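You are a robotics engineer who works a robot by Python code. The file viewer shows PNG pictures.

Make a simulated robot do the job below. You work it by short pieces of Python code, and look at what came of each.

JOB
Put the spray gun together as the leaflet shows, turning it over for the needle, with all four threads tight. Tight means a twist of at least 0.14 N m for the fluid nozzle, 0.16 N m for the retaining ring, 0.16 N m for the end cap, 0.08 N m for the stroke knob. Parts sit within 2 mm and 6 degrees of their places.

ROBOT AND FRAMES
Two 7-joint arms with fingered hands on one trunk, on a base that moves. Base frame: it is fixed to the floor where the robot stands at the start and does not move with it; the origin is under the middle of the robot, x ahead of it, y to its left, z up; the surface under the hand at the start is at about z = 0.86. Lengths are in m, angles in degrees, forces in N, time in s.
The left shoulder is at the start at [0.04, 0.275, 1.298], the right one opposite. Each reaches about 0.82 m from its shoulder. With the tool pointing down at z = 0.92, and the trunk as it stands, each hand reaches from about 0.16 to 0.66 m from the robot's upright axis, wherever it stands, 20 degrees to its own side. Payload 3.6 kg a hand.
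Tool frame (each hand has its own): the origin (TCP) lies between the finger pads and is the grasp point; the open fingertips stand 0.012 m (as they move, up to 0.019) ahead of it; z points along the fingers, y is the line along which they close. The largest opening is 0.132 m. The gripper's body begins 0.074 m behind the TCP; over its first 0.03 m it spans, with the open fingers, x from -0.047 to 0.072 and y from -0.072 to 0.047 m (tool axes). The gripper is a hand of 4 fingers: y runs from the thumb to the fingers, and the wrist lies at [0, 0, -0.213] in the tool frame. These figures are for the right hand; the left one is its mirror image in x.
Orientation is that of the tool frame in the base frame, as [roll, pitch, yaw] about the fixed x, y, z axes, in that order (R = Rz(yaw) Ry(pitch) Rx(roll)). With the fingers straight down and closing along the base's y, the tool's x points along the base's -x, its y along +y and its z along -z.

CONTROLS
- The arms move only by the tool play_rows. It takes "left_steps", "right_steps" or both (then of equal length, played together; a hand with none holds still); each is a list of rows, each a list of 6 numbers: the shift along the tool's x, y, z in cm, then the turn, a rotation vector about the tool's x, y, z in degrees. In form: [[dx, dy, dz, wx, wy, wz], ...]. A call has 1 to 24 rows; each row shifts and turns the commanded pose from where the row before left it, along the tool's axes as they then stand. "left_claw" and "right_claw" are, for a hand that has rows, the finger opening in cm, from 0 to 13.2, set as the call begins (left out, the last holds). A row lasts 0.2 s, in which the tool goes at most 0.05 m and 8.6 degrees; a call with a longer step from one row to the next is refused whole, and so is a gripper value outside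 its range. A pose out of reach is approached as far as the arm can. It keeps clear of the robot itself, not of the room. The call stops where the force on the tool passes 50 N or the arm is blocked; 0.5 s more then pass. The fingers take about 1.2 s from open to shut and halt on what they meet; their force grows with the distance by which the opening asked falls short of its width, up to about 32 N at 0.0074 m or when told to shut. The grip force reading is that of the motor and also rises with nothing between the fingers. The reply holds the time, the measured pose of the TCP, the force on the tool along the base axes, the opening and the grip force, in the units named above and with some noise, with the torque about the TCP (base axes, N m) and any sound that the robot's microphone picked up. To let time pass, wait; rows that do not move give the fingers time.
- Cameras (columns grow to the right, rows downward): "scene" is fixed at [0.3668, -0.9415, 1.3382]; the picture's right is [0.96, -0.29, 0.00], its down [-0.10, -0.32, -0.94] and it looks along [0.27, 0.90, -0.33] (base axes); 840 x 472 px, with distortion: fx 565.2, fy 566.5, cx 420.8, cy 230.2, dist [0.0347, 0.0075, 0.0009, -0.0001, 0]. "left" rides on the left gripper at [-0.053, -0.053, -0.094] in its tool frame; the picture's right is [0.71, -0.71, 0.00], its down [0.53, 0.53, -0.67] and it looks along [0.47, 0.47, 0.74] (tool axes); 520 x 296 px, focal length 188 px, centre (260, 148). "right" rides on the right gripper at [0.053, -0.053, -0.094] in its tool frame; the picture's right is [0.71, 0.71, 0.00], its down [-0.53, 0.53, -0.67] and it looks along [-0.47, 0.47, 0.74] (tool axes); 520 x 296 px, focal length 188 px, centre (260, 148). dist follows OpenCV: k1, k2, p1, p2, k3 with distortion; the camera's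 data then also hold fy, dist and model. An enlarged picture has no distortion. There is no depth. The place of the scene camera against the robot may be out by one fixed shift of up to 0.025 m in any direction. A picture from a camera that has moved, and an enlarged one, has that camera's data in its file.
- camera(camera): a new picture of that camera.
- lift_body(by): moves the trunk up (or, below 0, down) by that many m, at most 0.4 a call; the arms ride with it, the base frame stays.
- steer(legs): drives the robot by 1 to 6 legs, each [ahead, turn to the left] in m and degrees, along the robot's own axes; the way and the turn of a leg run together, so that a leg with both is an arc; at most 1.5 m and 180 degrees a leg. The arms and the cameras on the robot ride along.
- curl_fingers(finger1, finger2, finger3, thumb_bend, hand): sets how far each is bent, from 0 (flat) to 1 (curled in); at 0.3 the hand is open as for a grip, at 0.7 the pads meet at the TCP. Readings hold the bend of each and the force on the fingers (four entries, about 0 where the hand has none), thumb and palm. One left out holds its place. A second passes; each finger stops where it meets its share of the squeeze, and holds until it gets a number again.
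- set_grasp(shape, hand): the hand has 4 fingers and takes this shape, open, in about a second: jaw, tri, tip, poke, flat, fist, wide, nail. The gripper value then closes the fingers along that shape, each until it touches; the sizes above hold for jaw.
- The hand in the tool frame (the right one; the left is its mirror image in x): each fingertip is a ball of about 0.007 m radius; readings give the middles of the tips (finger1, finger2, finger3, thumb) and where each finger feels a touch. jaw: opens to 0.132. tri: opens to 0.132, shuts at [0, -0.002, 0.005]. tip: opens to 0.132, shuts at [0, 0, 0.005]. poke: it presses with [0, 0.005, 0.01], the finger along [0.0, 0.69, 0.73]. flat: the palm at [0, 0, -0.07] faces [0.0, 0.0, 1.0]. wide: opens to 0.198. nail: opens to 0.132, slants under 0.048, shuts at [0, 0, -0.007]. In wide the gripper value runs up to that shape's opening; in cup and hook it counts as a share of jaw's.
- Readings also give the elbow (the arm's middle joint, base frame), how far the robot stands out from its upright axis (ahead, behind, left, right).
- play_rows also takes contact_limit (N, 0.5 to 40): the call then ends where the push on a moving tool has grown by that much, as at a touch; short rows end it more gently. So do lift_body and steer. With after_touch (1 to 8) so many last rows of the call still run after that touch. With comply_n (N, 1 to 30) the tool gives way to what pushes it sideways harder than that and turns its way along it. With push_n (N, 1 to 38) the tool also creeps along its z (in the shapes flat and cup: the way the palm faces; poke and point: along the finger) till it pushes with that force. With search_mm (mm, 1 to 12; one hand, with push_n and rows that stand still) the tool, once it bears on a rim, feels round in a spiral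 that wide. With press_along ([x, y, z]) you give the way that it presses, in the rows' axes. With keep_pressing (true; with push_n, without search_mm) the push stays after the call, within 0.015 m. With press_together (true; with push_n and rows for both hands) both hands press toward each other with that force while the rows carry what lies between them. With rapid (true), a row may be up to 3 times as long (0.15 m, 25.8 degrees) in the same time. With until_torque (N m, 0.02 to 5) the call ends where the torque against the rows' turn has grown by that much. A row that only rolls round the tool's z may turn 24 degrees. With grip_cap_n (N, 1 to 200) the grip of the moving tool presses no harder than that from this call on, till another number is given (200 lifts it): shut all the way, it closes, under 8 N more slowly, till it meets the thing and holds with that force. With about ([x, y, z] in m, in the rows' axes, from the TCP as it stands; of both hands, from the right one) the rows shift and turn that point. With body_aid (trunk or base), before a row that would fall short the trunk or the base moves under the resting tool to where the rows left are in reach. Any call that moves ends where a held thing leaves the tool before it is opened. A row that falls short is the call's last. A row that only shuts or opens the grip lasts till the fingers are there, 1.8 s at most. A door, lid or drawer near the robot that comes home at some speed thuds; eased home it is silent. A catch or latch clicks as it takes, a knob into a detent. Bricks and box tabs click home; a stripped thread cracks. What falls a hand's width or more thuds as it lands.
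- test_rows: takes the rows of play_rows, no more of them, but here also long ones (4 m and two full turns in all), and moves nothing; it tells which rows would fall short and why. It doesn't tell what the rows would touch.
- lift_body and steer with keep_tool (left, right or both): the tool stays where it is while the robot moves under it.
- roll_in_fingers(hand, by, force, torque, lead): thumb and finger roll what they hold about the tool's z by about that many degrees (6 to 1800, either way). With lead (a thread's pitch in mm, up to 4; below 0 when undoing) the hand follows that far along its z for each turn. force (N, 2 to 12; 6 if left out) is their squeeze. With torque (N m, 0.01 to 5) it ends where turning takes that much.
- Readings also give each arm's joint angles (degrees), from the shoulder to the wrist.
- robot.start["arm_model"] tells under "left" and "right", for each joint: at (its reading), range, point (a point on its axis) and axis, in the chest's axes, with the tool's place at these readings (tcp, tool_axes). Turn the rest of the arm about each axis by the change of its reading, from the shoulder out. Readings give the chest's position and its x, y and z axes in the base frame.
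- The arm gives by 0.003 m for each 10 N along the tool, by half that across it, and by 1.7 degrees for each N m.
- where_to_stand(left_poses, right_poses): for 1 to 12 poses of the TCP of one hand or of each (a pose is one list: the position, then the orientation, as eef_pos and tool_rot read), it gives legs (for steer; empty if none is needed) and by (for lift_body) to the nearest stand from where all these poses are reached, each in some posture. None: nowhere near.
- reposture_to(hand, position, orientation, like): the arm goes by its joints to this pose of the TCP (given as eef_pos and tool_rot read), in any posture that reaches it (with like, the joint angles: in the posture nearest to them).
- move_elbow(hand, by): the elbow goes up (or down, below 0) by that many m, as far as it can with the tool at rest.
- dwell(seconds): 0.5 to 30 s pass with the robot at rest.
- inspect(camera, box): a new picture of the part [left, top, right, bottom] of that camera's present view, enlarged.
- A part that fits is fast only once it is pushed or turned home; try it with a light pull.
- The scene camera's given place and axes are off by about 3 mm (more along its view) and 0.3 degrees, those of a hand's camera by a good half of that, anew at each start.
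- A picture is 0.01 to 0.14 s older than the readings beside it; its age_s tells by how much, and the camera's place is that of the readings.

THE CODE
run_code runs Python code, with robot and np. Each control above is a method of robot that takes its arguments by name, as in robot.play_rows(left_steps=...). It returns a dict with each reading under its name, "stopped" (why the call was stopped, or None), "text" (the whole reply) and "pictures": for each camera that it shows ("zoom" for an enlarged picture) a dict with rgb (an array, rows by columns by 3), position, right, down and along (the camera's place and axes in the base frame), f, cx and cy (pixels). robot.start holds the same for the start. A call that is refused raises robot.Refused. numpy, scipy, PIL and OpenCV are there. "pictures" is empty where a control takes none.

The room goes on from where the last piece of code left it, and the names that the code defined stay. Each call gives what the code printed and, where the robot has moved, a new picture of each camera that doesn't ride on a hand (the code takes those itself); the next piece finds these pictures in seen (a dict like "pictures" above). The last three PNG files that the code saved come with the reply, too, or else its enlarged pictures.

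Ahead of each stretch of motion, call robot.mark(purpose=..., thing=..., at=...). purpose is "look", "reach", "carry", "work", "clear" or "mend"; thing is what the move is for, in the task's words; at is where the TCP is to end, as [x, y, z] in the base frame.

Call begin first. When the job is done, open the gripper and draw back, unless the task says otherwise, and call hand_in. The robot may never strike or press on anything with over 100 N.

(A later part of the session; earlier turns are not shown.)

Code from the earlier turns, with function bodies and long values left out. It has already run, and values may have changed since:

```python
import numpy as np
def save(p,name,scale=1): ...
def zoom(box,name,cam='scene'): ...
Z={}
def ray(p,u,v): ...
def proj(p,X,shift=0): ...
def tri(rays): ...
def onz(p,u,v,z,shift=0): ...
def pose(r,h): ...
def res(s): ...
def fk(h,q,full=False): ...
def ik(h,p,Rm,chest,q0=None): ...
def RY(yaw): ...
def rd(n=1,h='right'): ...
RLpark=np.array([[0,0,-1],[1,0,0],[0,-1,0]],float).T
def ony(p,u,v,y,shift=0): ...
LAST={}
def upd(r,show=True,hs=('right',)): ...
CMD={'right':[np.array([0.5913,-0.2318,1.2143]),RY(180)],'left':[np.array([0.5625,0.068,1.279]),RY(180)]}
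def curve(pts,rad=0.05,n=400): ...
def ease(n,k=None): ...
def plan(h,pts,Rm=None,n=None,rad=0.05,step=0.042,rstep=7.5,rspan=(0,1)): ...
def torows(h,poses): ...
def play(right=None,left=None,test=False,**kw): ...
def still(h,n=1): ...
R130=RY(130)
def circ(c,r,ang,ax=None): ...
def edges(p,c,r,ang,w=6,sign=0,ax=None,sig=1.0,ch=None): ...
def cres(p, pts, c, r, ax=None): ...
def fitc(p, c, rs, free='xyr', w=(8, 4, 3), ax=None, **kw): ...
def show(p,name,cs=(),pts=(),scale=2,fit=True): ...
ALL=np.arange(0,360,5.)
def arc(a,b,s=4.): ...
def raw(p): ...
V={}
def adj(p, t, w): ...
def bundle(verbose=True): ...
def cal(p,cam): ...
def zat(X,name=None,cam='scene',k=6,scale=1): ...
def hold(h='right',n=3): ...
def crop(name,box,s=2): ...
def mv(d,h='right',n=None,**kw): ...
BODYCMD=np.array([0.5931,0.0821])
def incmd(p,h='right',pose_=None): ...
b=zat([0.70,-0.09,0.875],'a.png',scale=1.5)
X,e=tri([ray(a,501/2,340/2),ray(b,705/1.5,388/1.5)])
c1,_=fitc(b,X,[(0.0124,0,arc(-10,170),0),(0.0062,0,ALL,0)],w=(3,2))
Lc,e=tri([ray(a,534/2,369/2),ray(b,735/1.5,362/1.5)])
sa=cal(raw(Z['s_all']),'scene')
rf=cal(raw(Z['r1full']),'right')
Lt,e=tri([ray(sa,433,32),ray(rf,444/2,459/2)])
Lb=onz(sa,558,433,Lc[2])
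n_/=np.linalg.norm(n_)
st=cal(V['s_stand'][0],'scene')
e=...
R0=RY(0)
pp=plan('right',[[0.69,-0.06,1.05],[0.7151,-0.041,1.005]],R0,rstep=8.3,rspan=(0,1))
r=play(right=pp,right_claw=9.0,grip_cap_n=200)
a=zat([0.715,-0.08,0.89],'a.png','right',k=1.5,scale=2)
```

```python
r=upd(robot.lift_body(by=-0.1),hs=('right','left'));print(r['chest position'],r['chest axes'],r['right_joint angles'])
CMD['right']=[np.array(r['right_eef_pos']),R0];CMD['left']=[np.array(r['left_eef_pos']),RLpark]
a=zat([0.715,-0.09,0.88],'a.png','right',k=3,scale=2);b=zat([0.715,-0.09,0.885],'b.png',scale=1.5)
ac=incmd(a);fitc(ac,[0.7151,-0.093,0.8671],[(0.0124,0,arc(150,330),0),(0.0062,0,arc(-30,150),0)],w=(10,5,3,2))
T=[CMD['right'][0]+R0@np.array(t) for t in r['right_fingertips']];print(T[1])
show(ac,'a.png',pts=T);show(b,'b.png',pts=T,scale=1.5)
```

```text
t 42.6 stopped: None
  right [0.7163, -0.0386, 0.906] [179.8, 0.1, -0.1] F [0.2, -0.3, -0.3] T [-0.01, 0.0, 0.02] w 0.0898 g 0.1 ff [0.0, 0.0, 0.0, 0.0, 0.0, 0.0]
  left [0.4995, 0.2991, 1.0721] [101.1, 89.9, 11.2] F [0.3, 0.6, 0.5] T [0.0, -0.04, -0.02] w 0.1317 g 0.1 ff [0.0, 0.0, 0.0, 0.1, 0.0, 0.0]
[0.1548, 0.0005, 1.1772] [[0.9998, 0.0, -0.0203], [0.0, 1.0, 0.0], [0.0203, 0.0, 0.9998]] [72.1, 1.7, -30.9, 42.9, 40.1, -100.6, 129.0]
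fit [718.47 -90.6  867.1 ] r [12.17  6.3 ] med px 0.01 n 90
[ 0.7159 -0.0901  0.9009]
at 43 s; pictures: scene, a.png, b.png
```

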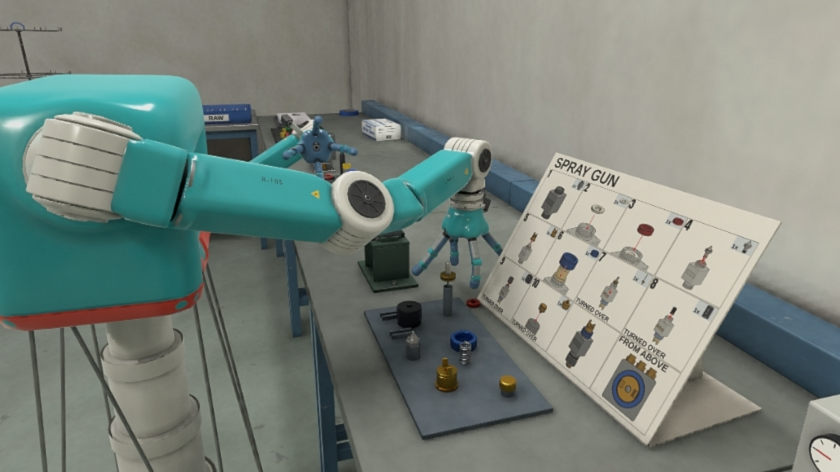

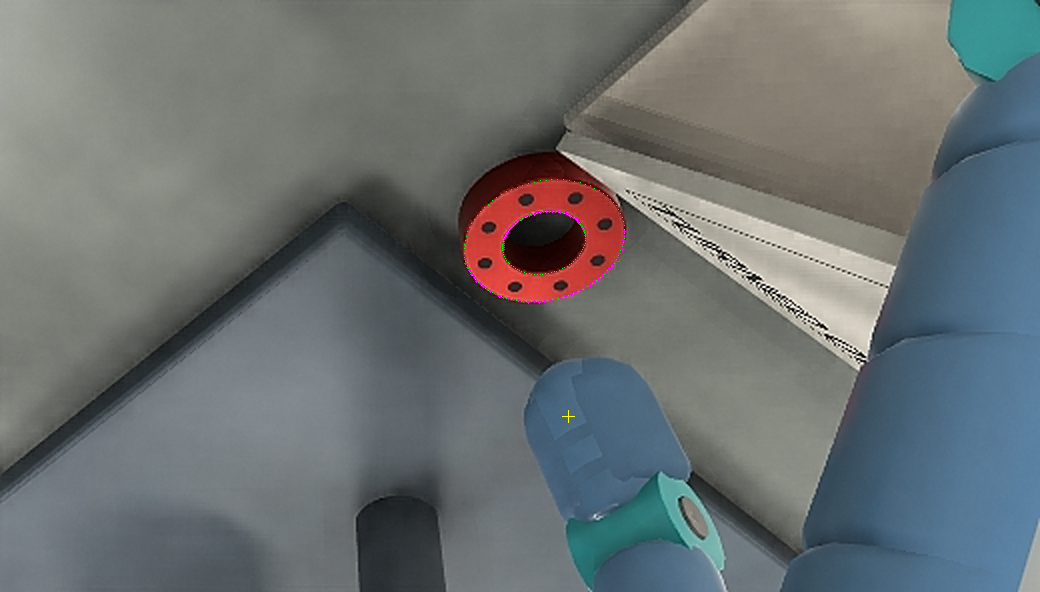

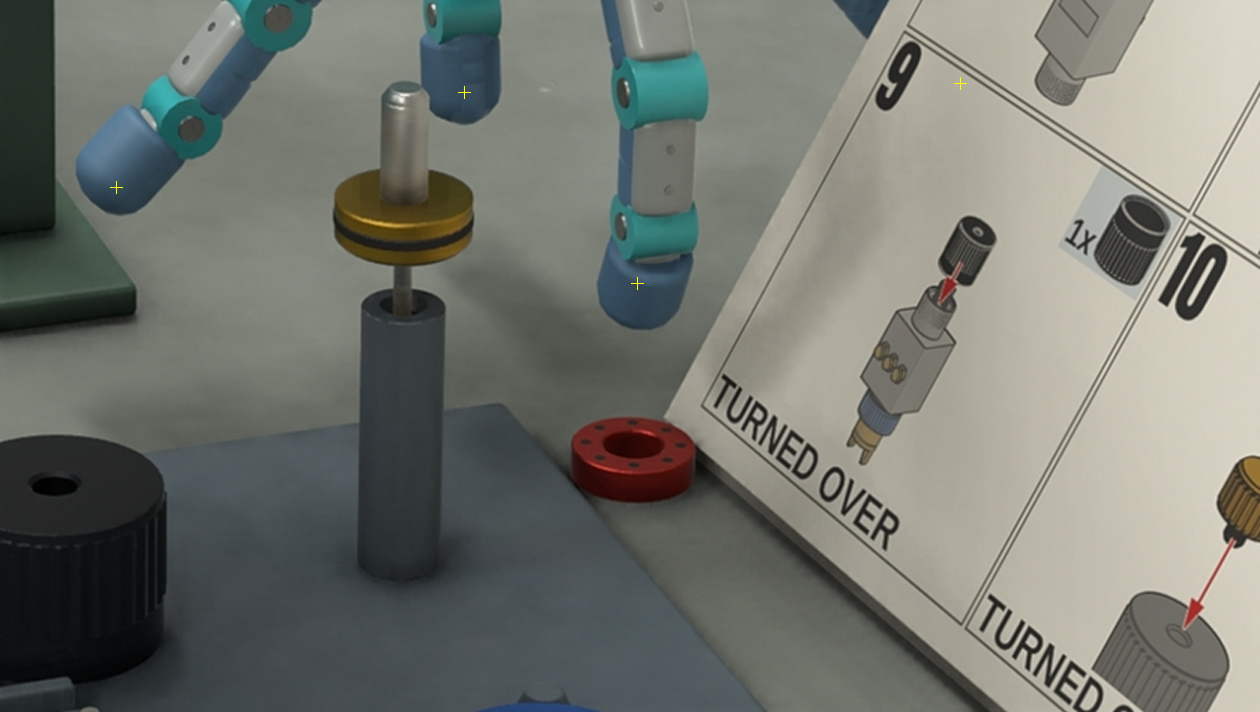

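```python
r=play(right=plan('right',[0.7162,-0.0405,0.881],step=0.01))
p0=CMD['right'][0].copy()
r=play(right=still('right',7),push_n=2)
CMD['right']=[np.array([p0[0],p0[1],r['right_eef_pos'][2]]),R0]
print(r.get('right_mean force'),r['right_fingertips'],r.get('right_touch'))
a=zat([0.715,-0.09,0.87],'a.png','right',k=4,scale=2);b=zat([0.715,-0.09,0.885],'b.png',scale=1.5)
```

```text
t 43.8 stopped: None
  right [0.7167, -0.0418, 0.8806] [179.7, 0.2, -0.1] F [0.3, 0.1, -0.3] T [-0.01, 0.0, -0.01] w 0.0898 g 0.0 ff [0.0, 0.0, 0.1, 0.0, 0.0, 0.0]
  | right joints allow a turn about the tool's z of: [50.0, -300.0]
  cmd right [ 0.7162 -0.0405  0.881 ] meas-cmd mm [ 0.5 -1.3 -0.4] q [70.4, 0.9, -31.6, 41.0, 39.2, -97.5, 128.1]
t 45.5 stopped: None
  right [0.7157, -0.0418, 0.8751] [179.7, 0.2, -0.2] F [-0.8, 0.3, 1.4] T [-0.04, 0.03, -0.02] w 0.0898 g 0.0 ff [0.0, 1.3, 0.0, 0.1, 0.0, 0.1]
  | right joints allow a turn about the tool's z of: [50.0, -300.0]
  cmd right [ 0.7157 -0.0418  0.8751] meas-cmd mm [0. 0. 0.] q [70.2, 0.6, -31.7, 40.0, 39.0, -96.6, 127.7]
[0.03, 0.09, 0.04] [[0.0929, 0.0004, -0.0063], [-0.0004, 0.0515, 0.0051], [-0.0938, 0.0001, -0.0057], [-0.0002, -0.0512, 0.0053]] [None, [0.0018, 0.0527, 0.0077], None, None]
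at 45 s; pictures: scene, a.png, b.png
```

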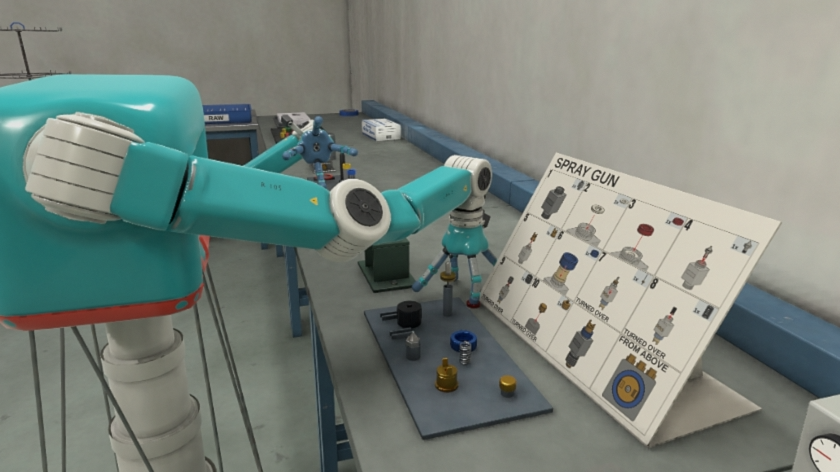

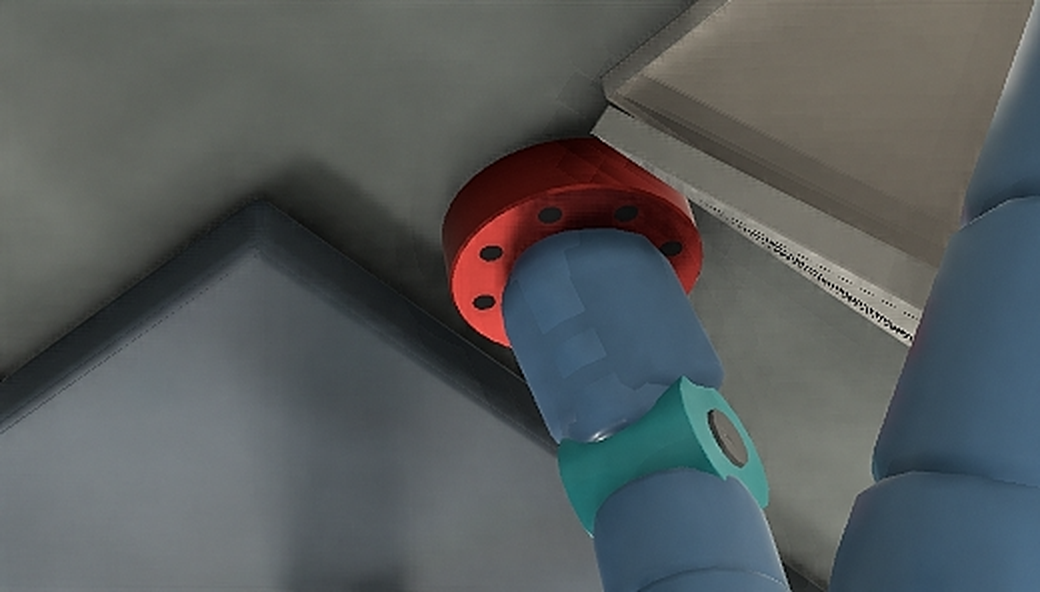

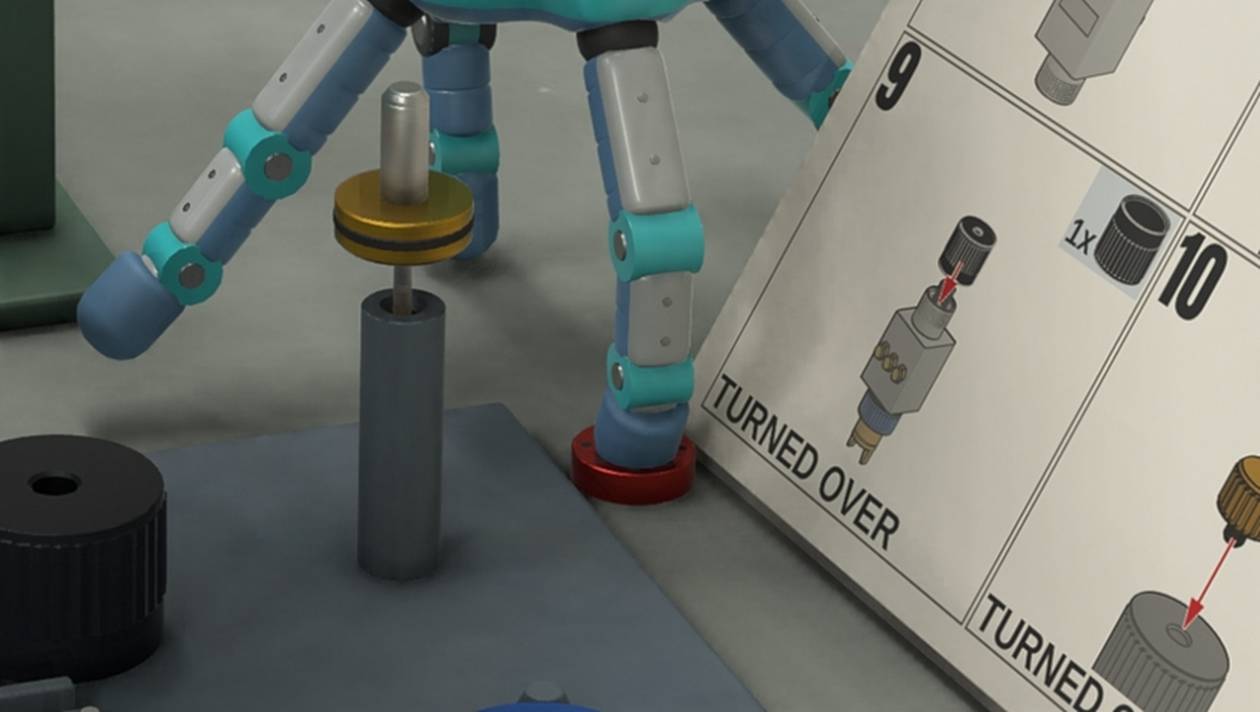

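```python
p0=CMD['right'][0].copy()
pp=plan('right',[p0+[-0.0045,0.012,0],p0+[-0.006,0.055,0]],rad=0.008,step=0.008)
r=play(right=pp,push_n=1.5)
print(r['right_fingertips'],r.get('right_touch'))
CMD['right']=[np.array([*pp[-1][0][:2],r['right_eef_pos'][2]]),R0]
a=zat([0.71,-0.04,0.87],'a.png','right',k=4,scale=2);b=zat([0.71,-0.04,0.885],'b.png',scale=1.5)
```

```text
t 48.5 stopped: stopped in row 10 (right hand): the arm was blocked (upper arm on the robot's body); the commanded pose is now the measured one
  right [0.7105, 0.0086, 0.8743] [179.3, 0.2, -0.4] F [-0.2, 0.5, 2.7] T [-0.1, -0.04, -0.01] w 0.0892 g 0.0 ff [0.0, 4.2, 0.0, 0.1, 0.1, 0.0]
  | right hand out of reach, approached as far as the arm can: row 10 (row 10: the arm would meet the robot's body; short by 0.001 m and 0.0 degrees) / right joints allow a turn about the tool's z of: [0.0, -300.0] / the right upper arm leant on something, up to 33 N / hardest press of base, trunk or arm so far: 33 N / stops so far: 1 / stopped in row 10 (right hand): the arm was blocked (upper arm on the robot's body); the commanded pose is now the measured one
  cmd right [0.7105 0.0086 0.8743] meas-cmd mm [0. 0. 0.] q [80.3, -8.8, -30.4, 19.0, 39.0, -88.2, 125.9]
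[[0.0929, 0.0004, -0.0063], [0.0005, 0.0497, 0.0053], [-0.0938, 0.0001, -0.0057], [-0.0002, -0.0518, 0.005]] [None, [-0.0005, 0.052, 0.0078], None, None]
at 49 s; hardest press of base, trunk or arm so far: 33 N; pictures: scene, a.png, b.png
```

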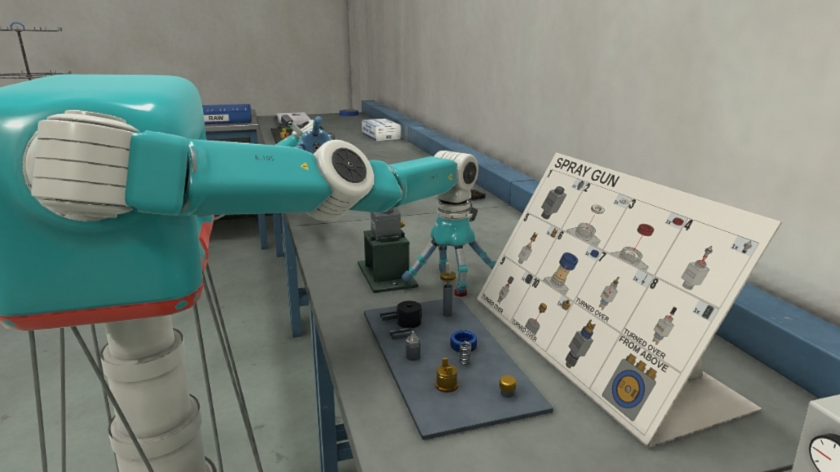

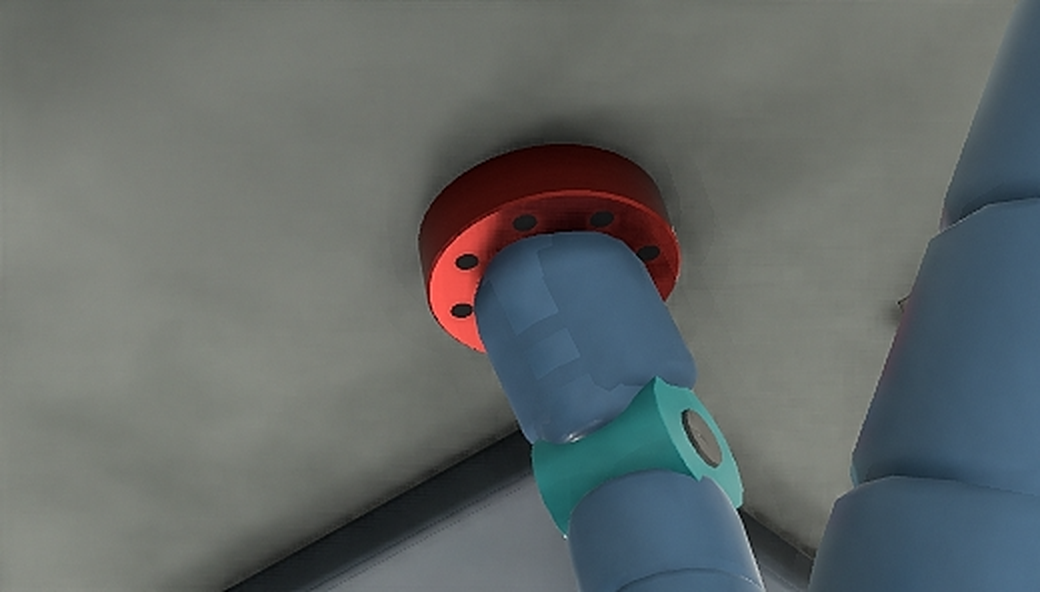

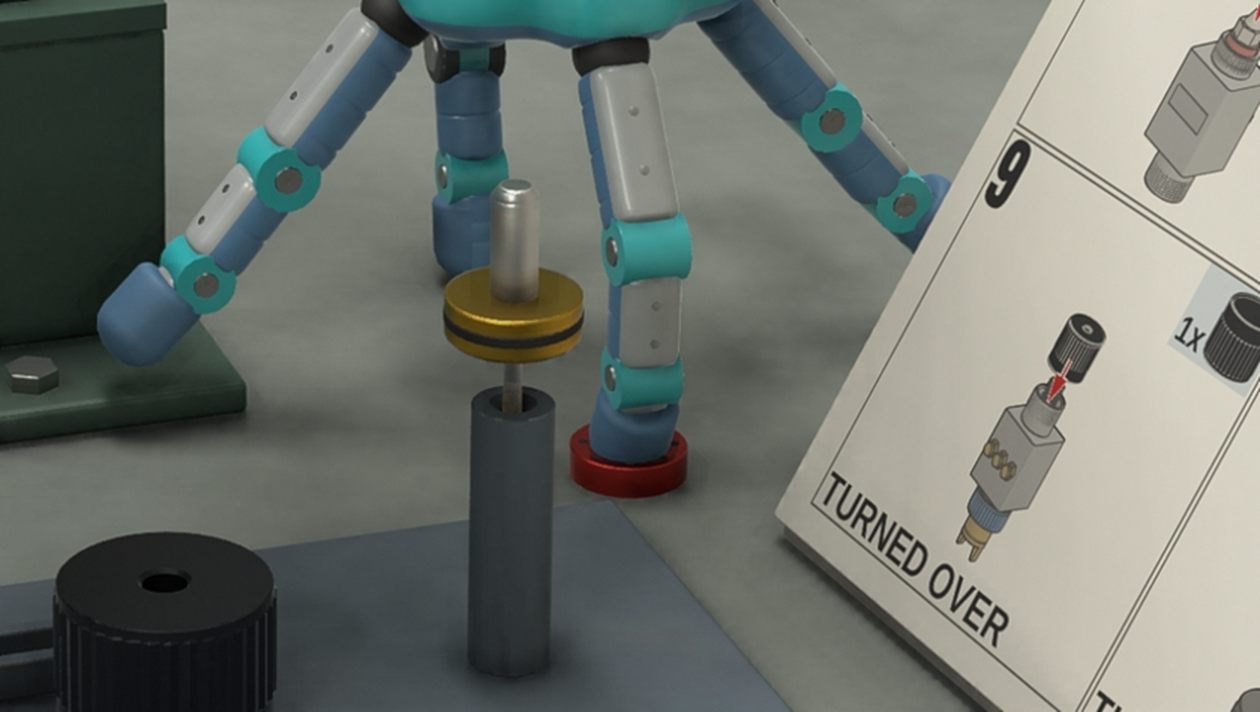

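```python
CMD['right']=list(pose(LAST,'right'))
def go(right=None,left=None,**kw):
    a={}
    if right is not None: a['right_steps']=torows('right',right)
    if left is not None: a['left_steps']=torows('left',left)
    t=robot.test_rows(**a)['text']
    if not t.startswith('every row is in reach'):
        print('NOT PLAYED:',t);raise RuntimeError('reach')
    return play(right=right,left=left,**kw)
robot.mark(purpose='mend',thing='pick up the dropped red air baffle ring',at=[0.7105,-0.042,0.860])
p0=CMD['right'][0].copy()
pp=plan('right',[p0+[0,-0.001,0.014],[0.7105,-0.042,0.889],[0.7105,-0.042,0.876]],R0,rad=[0.006,0.01],step=0.012)
r=go(right=pp,right_claw=3.6)
a=zat([0.71,-0.042,0.867],'a.png','right',k=4,scale=2);b=zat([0.71,-0.04,0.875],'b.png',scale=1.5)
ac=incmd(a);c1,_=fitc(ac,[0.7105,-0.042,0.8665],[(0.0124,0,arc(150,330),0),(0.0062,0,arc(-30,150),0)],w=(14,8,5,3,2))
T=[CMD['right'][0]+R0@np.array(t) for t in r['right_fingertips']]
show(ac,'a.png',pts=T);show(b,'b.png',pts=T,scale=1.5)
```

```text
t 50.9 stopped: None
  right [0.7108, -0.041, 0.8747] [180.0, 0.1, 0.3] F [1.2, 0.3, -0.5] T [-0.01, 0.01, 0.01] w 0.0434 g 0.0 ff [0.1, 0.1, 0.0, 0.0, 0.0, 0.1]
  | right joints allow a turn about the tool's z of: [50.0, -310.0] / the right upper arm leant on something, up to 38 N / hardest press of base, trunk or arm so far: 37 N / stops so far: 1
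  cmd right [ 0.7105 -0.042   0.876 ] meas-cmd mm [ 0.3  1.  -1.3] q [68.1, 0.9, -30.8, 44.1, 37.5, -98.4, 128.4]
fit [710.83 -44.32 866.5 ] r [12.58  6.48] med px 0.25 n 90
at 51 s; hardest press of base, trunk or arm so far: 37 N; pictures: scene, a.png, b.png
```

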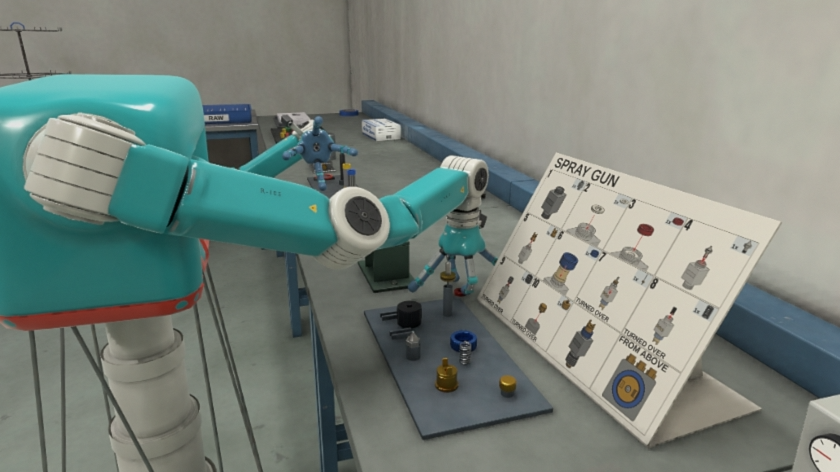

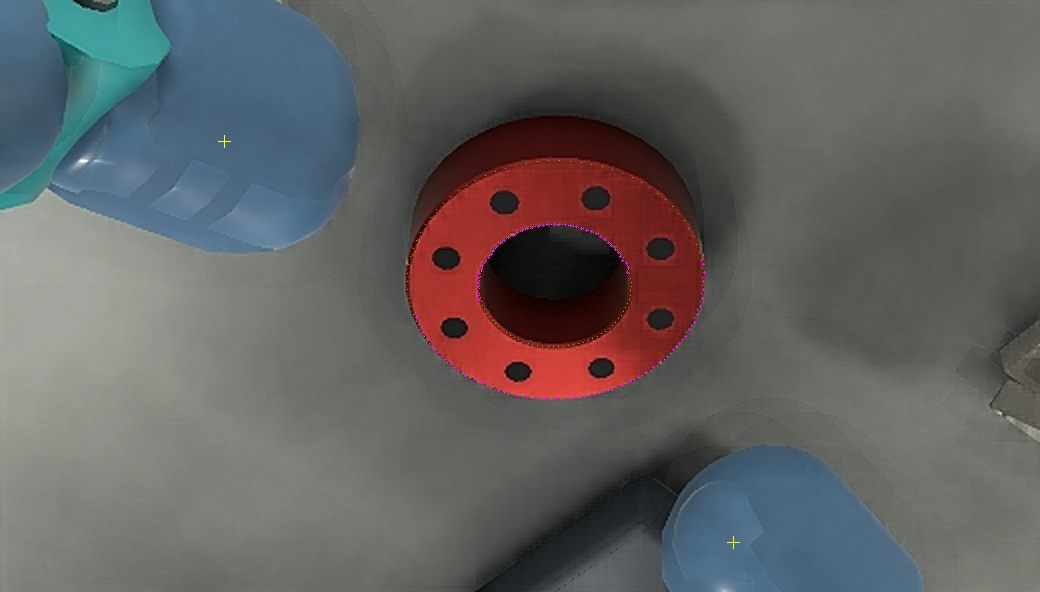

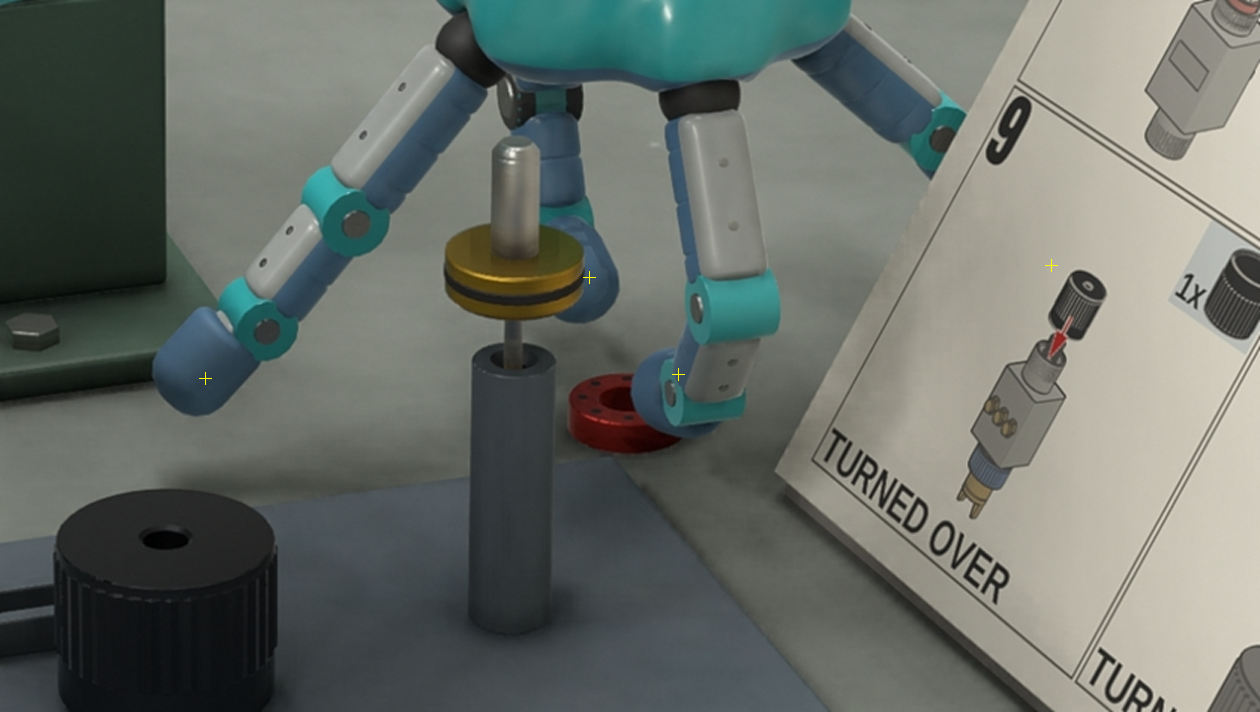

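```python
RD=np.array([0.7112,-0.0437])
r=go(right=plan('right',[*RD,0.864],step=0.006),right_claw=3.5)
r=go(right=still('right',8),push_n=3)
print(r.get('right_mean force'),r['right_fingertips'],r.get('right_touch'))
CMD['right']=[np.array([*RD,r['right_eef_pos'][2]]),R0]
a=zat([*RD,0.865],'a.png','right',k=4,scale=2)
ac=incmd(a);c1,_=fitc(ac,[*RD,0.8672],[(0.0124,0,arc(150,330),0),(0.0062,0,arc(-30,150),0)],w=(14,8,5,3,2))
T=[CMD['right'][0]+R0@np.array(t) for t in r['right_fingertips']]
show(ac,'a.png',pts=T)
```

```text
t 52.5 stopped: None
  right [0.7106, -0.0439, 0.8632] [180.0, 0.0, 0.3] F [-0.1, -0.6, 0.2] T [0.0, 0.0, -0.01] w 0.0351 g 0.0 ff [0.0, 0.1, 0.0, 0.0, 0.0, 0.0]
  | right joints allow a turn about the tool's z of: [50.0, -310.0] / hardest press of base, trunk or arm so far: 37 N / stops so far: 1
  cmd right [ 0.7112 -0.0437  0.864 ] meas-cmd mm [-0.6 -0.2 -0.8] q [67.5, 0.6, -31.1, 42.9, 37.1, -96.7, 127.8]
t 54.3 stopped: None
  right [0.7104, -0.0425, 0.8589] [180.0, -0.1, 0.4] F [0.4, 0.7, 3.4] T [0.02, -0.02, -0.03] w 0.0354 g 0.1 ff [0.0, 1.8, 0.0, 0.1, 1.9, 0.1]
  | right joints allow a turn about the tool's z of: [50.0, -310.0] / hardest press of base, trunk or arm so far: 37 N / stops so far: 1
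  cmd right [ 0.7104 -0.0425  0.8589] meas-cmd mm [0. 0. 0.] q [67.3, 0.5, -31.1, 42.5, 36.9, -96.1, 127.6]
[0.41, 0.04, 1.44] [[0.0951, 0.0006, -0.0077], [0.0004, 0.0234, -0.0063], [-0.0948, -0.0002, -0.0077], [0.0004, -0.0243, -0.0069]] [None, [0.0001, 0.0213, -0.0012], None, [-0.0001, -0.023, -0.0012]]
fit [712.22 -43.08 867.2 ] r [12.22  6.38] med px 0.21 n 89
at 54 s; hardest press of base, trunk or arm so far: 37 N; pictures: scene, a.png
```

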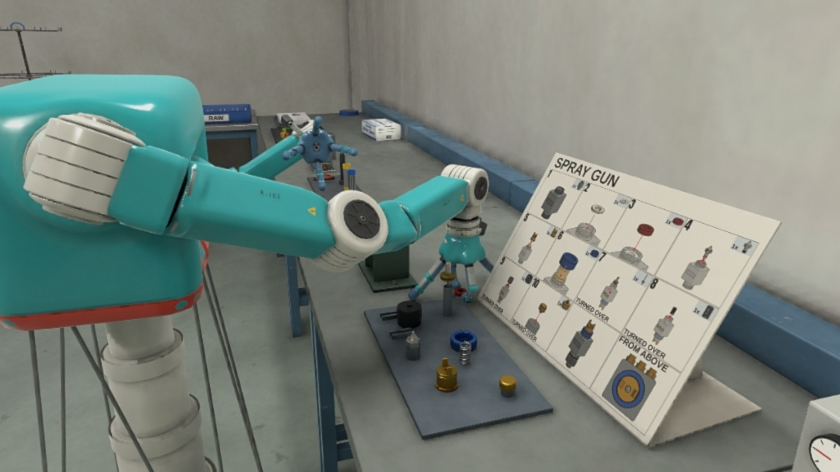

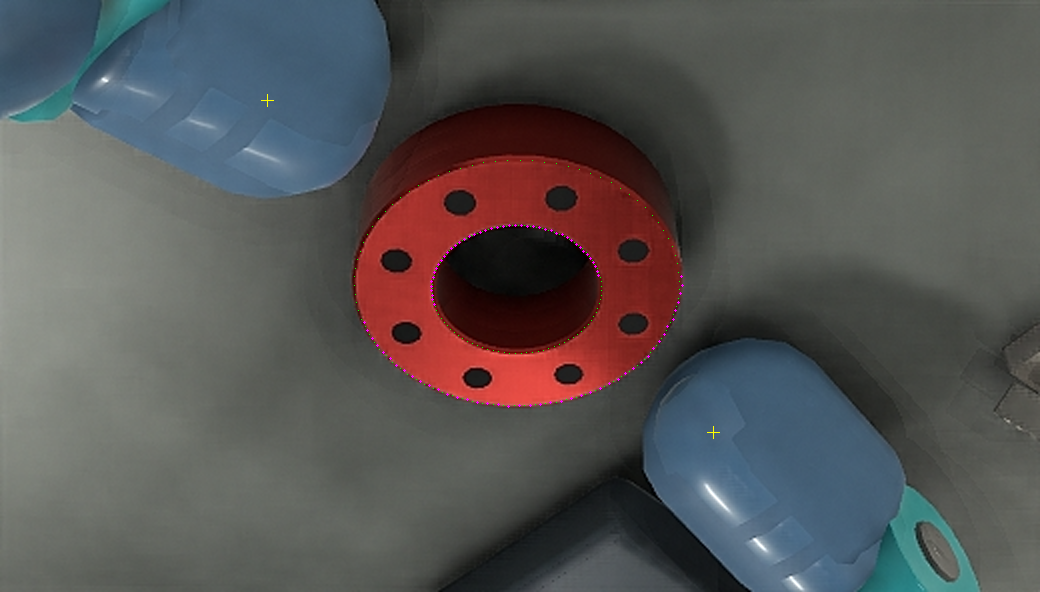

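```python
r=go(right=still('right',5),right_claw=0,grip_cap_n=6,push_n=3)
print(r['right_fingertips'],r.get('right_touch'))
CMD['right']=[np.array([*RD,r['right_eef_pos'][2]]),R0]
a0=zat(CMD['right'][0],'a.png','right',k=4,scale=2)
robot.mark(purpose='carry',thing='red air baffle ring',at=[*BODYCMD,1.012])
p0=CMD['right'][0].copy()
r=go(right=[(p0+[0,0,z],R0) for z in (0.004,0.012,0.02)])
print(r['right_fingertips'],r.get('right_touch'))
a1=zat(CMD['right'][0],'b.png','right',k=4,scale=2)
```

```text
t 55.8 stopped: None
  right [0.7101, -0.0424, 0.8611] [180.0, 0.0, 0.4] F [0.6, -0.6, 5.7] T [0.04, -0.03, 0.0] w 0.0221 g 5.8 ff [2.8, 3.7, 2.8, 0.1, 3.7, 0.0]
  | right joints allow a turn about the tool's z of: [50.0, -310.0] / hardest press of base, trunk or arm so far: 37 N / stops so far: 1
  cmd right [ 0.7101 -0.0424  0.8611] meas-cmd mm [0. 0. 0.] q [67.5, 0.4, -31.0, 42.2, 37.0, -96.3, 127.5]
[[0.0907, -0.0003, -0.0039], [-0.0002, 0.0161, -0.0068], [-0.0895, 0.0003, -0.0044], [0.0004, -0.0174, -0.0075]] [[0.0899, -0.0003, 0.0006], [-0.0003, 0.0105, -0.0074], [-0.0902, 0.0003, 0.0009], [-0.0001, -0.0125, -0.0077]]
t 56.9 stopped: None
  right [0.7106, -0.0425, 0.8782] [179.9, 0.1, 0.3] F [-0.2, -0.7, -0.1] T [0.01, 0.0, -0.01] w 0.0213 g 6.1 ff [0.0, 4.6, 0.0, 0.1, 4.7, 0.1]
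  | right joints allow a turn about the tool's z of: [50.0, -310.0] / hardest press of base, trunk or arm so far: 37 N / stops so far: 1
  cmd right [ 0.7112 -0.0437  0.8811] meas-cmd mm [-0.6  1.2 -2.9] q [68.1, 1.1, -30.3, 44.6, 37.2, -99.0, 128.3]
[[0.0773, -0.0001, 0.0034], [-0.0002, 0.0161, -0.0068], [-0.0765, 0.0007, 0.0027], [0.0004, -0.0174, -0.0075]] [None, [-0.0006, 0.0107, -0.0072], None, [0.0001, -0.0136, -0.0087]]
at 57 s; hardest press of base, trunk or arm so far: 37 N; pictures: scene, a.png, b.png
```

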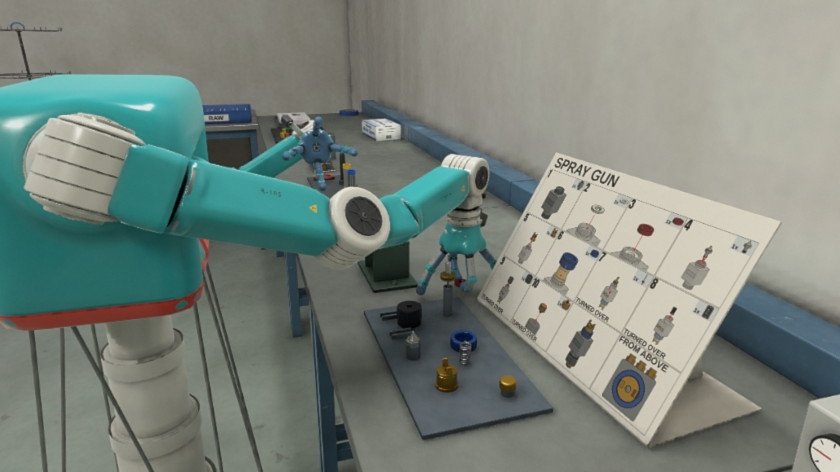

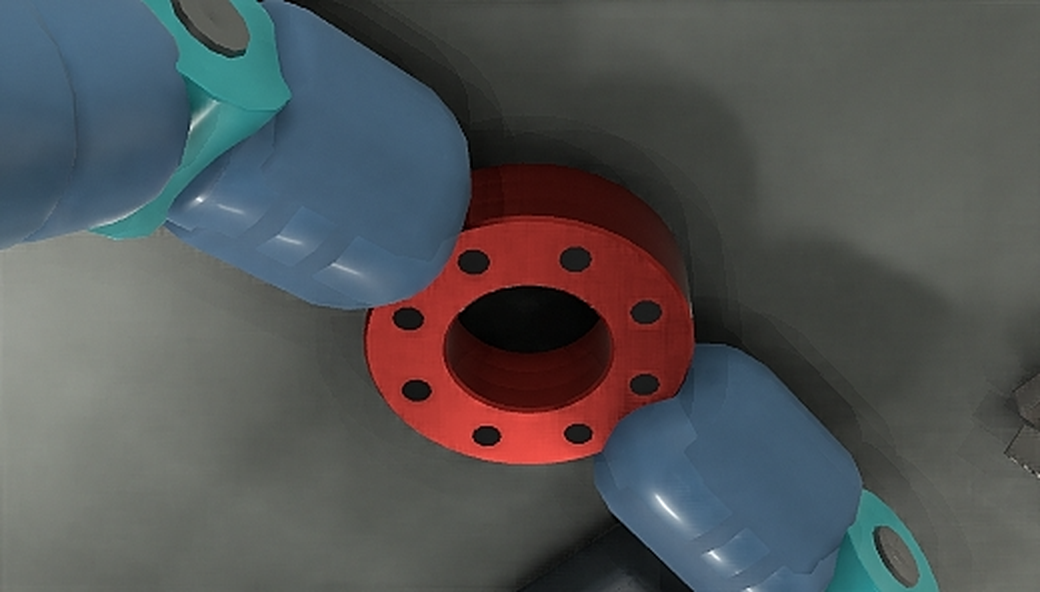

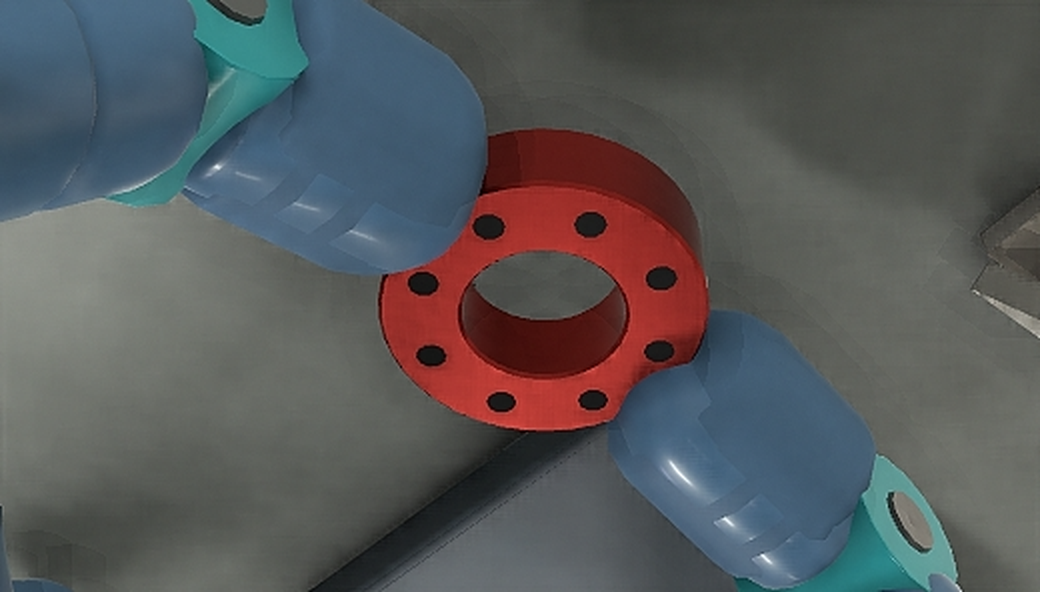

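```python
def ringtool(p,guess=(0,0,-0.007)):
    P,R=CMD['right'];ac=incmd(p);c,_=fitc(ac,P+R@np.array(guess),[(0.0063,0,ALL,0)],free='xy',w=(10,5,3,2));print('in tool',np.round(R.T@(c-P)*1000,2));return ac
ringtool(a1)
r=upd(robot.lift_body(by=0.1),hs=('right','left'));print(r['chest position'],r['right_joint angles'],r.get('right_touch'))
CMD['right']=[np.array(r['right_eef_pos']),R0];CMD['left']=[np.array(r['left_eef_pos']),RLpark]
a1=zat(CMD['right'][0],'b.png','right',k=4,scale=2);ringtool(a1)
pp=plan('right',[[0.70,-0.04,1.045],[*BODYCMD,1.045],[*BODYCMD,1.022]],R130,rad=[0.05,0.02],rstep=8.3);print(len(pp))
play(right=pp,test=True)
```

```text
fit [710.97 -43.69 888.1 ] r [6.3] med px 0.27 n 43
in tool [-0.23 -0.01 -7.  ]
t 58.8 stopped: None
  right [0.711, -0.043, 0.9779] [179.9, 0.1, 0.3] F [0.0, -0.4, 0.5] T [0.03, -0.01, 0.0] w 0.0213 g 6.4 ff [0.0, 4.6, 0.0, 0.0, 4.6, 0.0]
  left [0.5003, 0.3002, 1.1705] [-121.4, 90.0, 148.7] F [-0.2, -0.4, 0.8] T [0.0, -0.02, -0.03] w 0.1317 g 0.1 ff [0.1, 0.1, 0.0, 0.1, 0.0, 0.0]
  | hardest press of base, trunk or arm so far: 37 N / stops so far: 1
[0.151, 0.0015, 1.2752] [65.8, -6.3, -11.3, 42.0, 16.6, -101.6, 120.3] [None, [0.0001, 0.0106, -0.0072], None, [-0.0003, -0.0132, -0.0078]]
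fit [710.71 -43.03 984.9 ] r [6.3] med px 0.39 n 41
in tool [-0.29  0.03 -7.  ]
19
every row is in reach
right fingertips at the last pose, as now bent (base frame): [[0.543, 0.14, 1.019], [0.604, 0.092, 1.03], [0.641, 0.024, 1.018], [0.579, 0.071, 1.031]]
at 59 s; hardest press of base, trunk or arm so far: 37 N; pictures: scene, b.png
```

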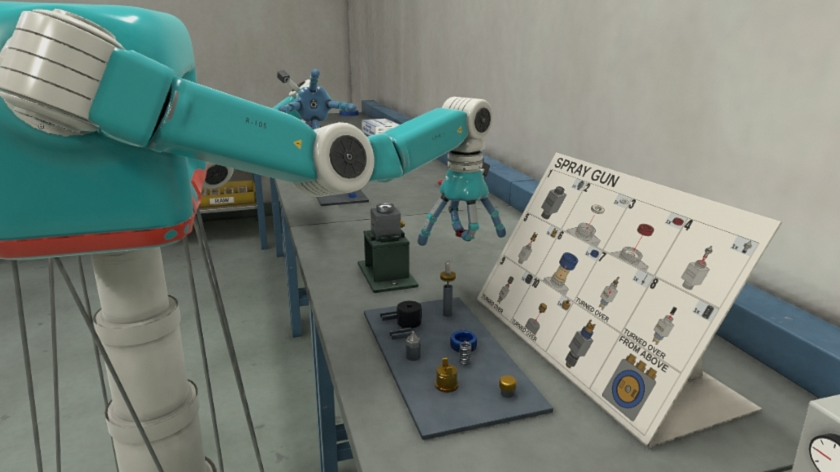

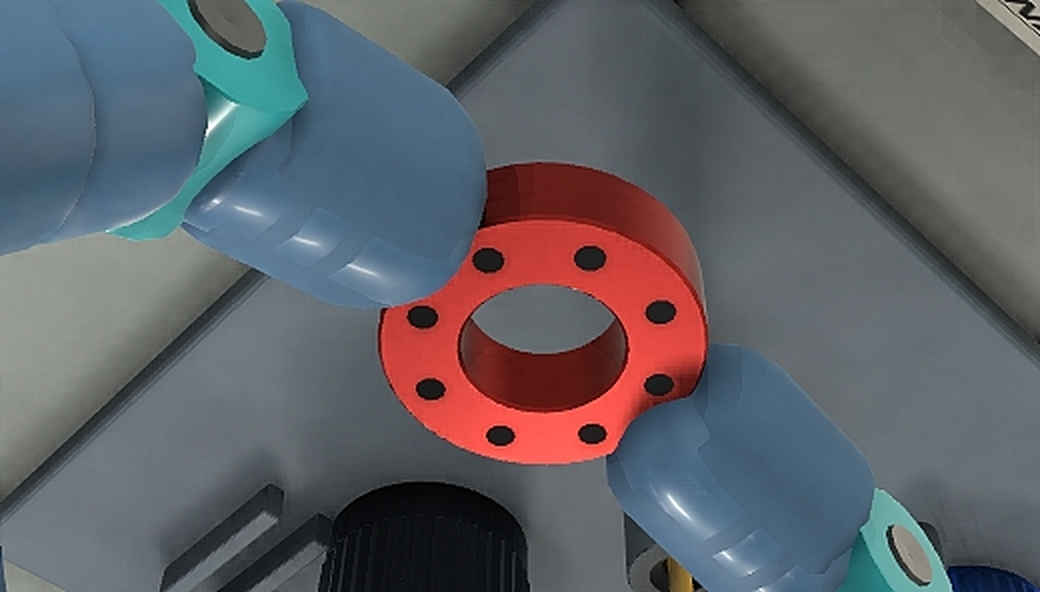

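```python
pp=plan('right',[[0.66,-0.05,1.045],[*BODYCMD,1.045],[*BODYCMD,1.016]],R130,rad=[0.06,0.02],rstep=8.3);print(len(pp))
r=go(right=pp)
print(r.get('right_touch'))
a=zat([*BODYCMD,1.012],'a.png','right',k=4,scale=2);b=zat([0.595,0.082,1.010],'b.png');crop('b.png',(300,140,540,305),4)
ac=ringtool(a)
ab=incmd(a);fitc(ab,[*BODYCMD,1.0068],[(0.0138,0,arc(100,220),0)],free='xy',w=(10,5,3,2))
show(ab,'a.png',cs=[(ac['_fit'][0],0.0063),(ac['_fit'][0],0.0124),(ab['_fit'][0],0.0166)])
```

```text
19
t 62.8 stopped: None
  right [0.5921, 0.082, 1.0171] [179.7, -0.1, 130.2] F [0.1, -0.5, 0.6] T [0.0, -0.03, 0.01] w 0.0213 g 5.9 ff [0.0, 4.6, 0.0, 0.0, 4.6, 0.0]
  | right joints allow a turn about the tool's z of: [140.0, -200.0] / hardest press of base, trunk or arm so far: 37 N / stops so far: 1
  cmd right [0.5931 0.0821 1.016 ] meas-cmd mm [-1.  -0.1  1.1] q [75.8, -0.2, -57.5, 63.3, 64.5, -97.9, 31.3]
[None, [-0.0004, 0.0118, -0.0068], None, [-0.0001, -0.0128, -0.0079]]
fit [ 593.1    82.38 1023.  ] r [6.3] med px 0.21 n 54
in tool [ 0.22  0.18 -7.  ]
fit [ 592.71   80.92 1006.8 ] r [13.8] med px 0.52 n 18
at 63 s; hardest press of base, trunk or arm so far: 37 N; pictures: scene, b.png, a.png
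```

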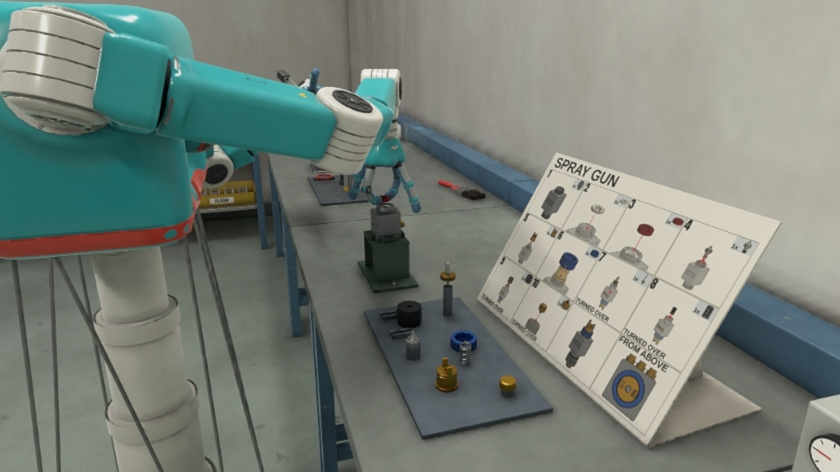

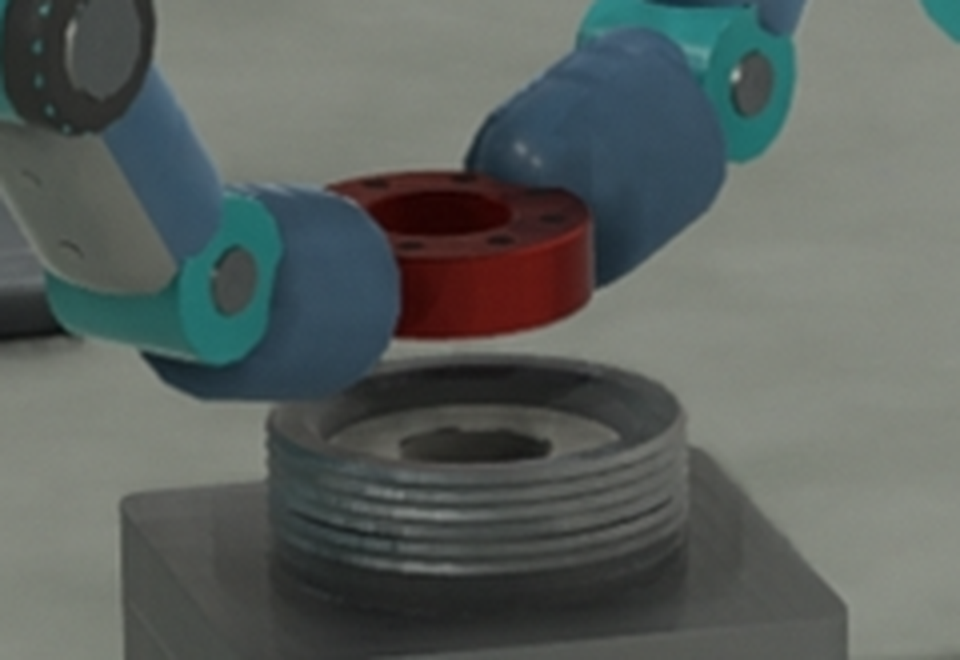

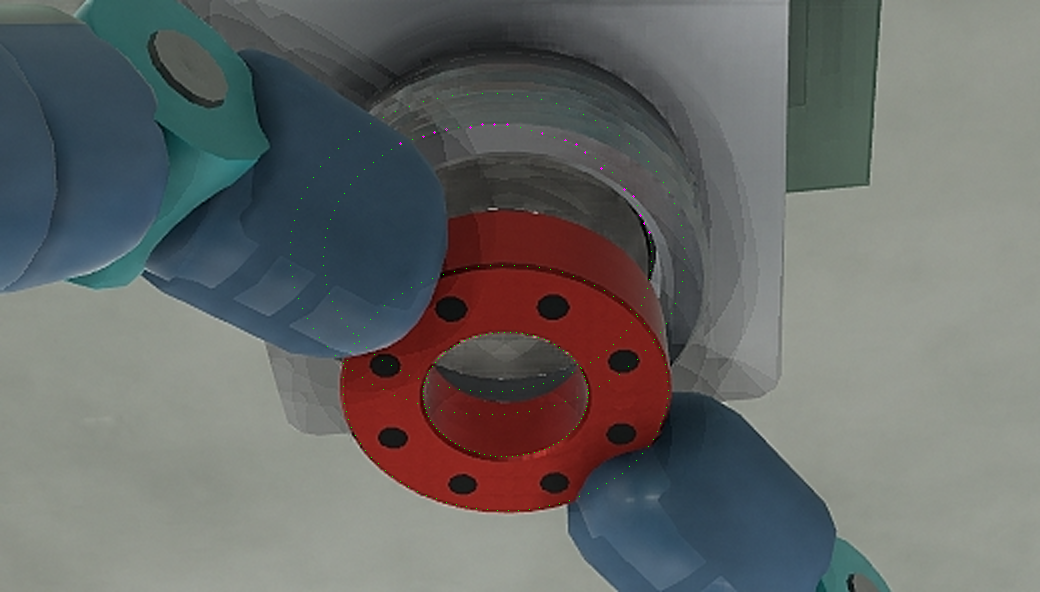

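```python
p0=CMD['right'][0].copy()
r=go(right=[(p0+np.array(d)/1000,R130) for d in ([1.8,-.1,-2],[2.8,-.2,-5],[2.8,-.2,-7])])
a=zat([0.595,0.082,1.010],'a.png','right',k=5,scale=2);b=zat([0.595,0.082,1.010],'b.png');crop('b.png',(300,170,540,305),4)
```

```text
t 63.8 stopped: None
  right [0.5952, 0.0807, 1.0094] [179.7, -0.1, 130.0] F [0.4, 0.2, 0.5] T [0.03, 0.0, 0.0] w 0.0213 g 5.7 ff [0.0, 4.6, 0.0, 0.1, 4.6, 0.0]
  | right joints allow a turn about the tool's z of: [140.0, -200.0] / hardest press of base, trunk or arm so far: 37 N / stops so far: 1
  cmd right [0.5959 0.0819 1.009 ] meas-cmd mm [-0.7 -1.2  0.4] q [75.3, -0.6, -58.0, 62.3, 64.0, -97.0, 30.7]
at 64 s; hardest press of base, trunk or arm so far: 37 N; pictures: scene, a.png, b.png
```

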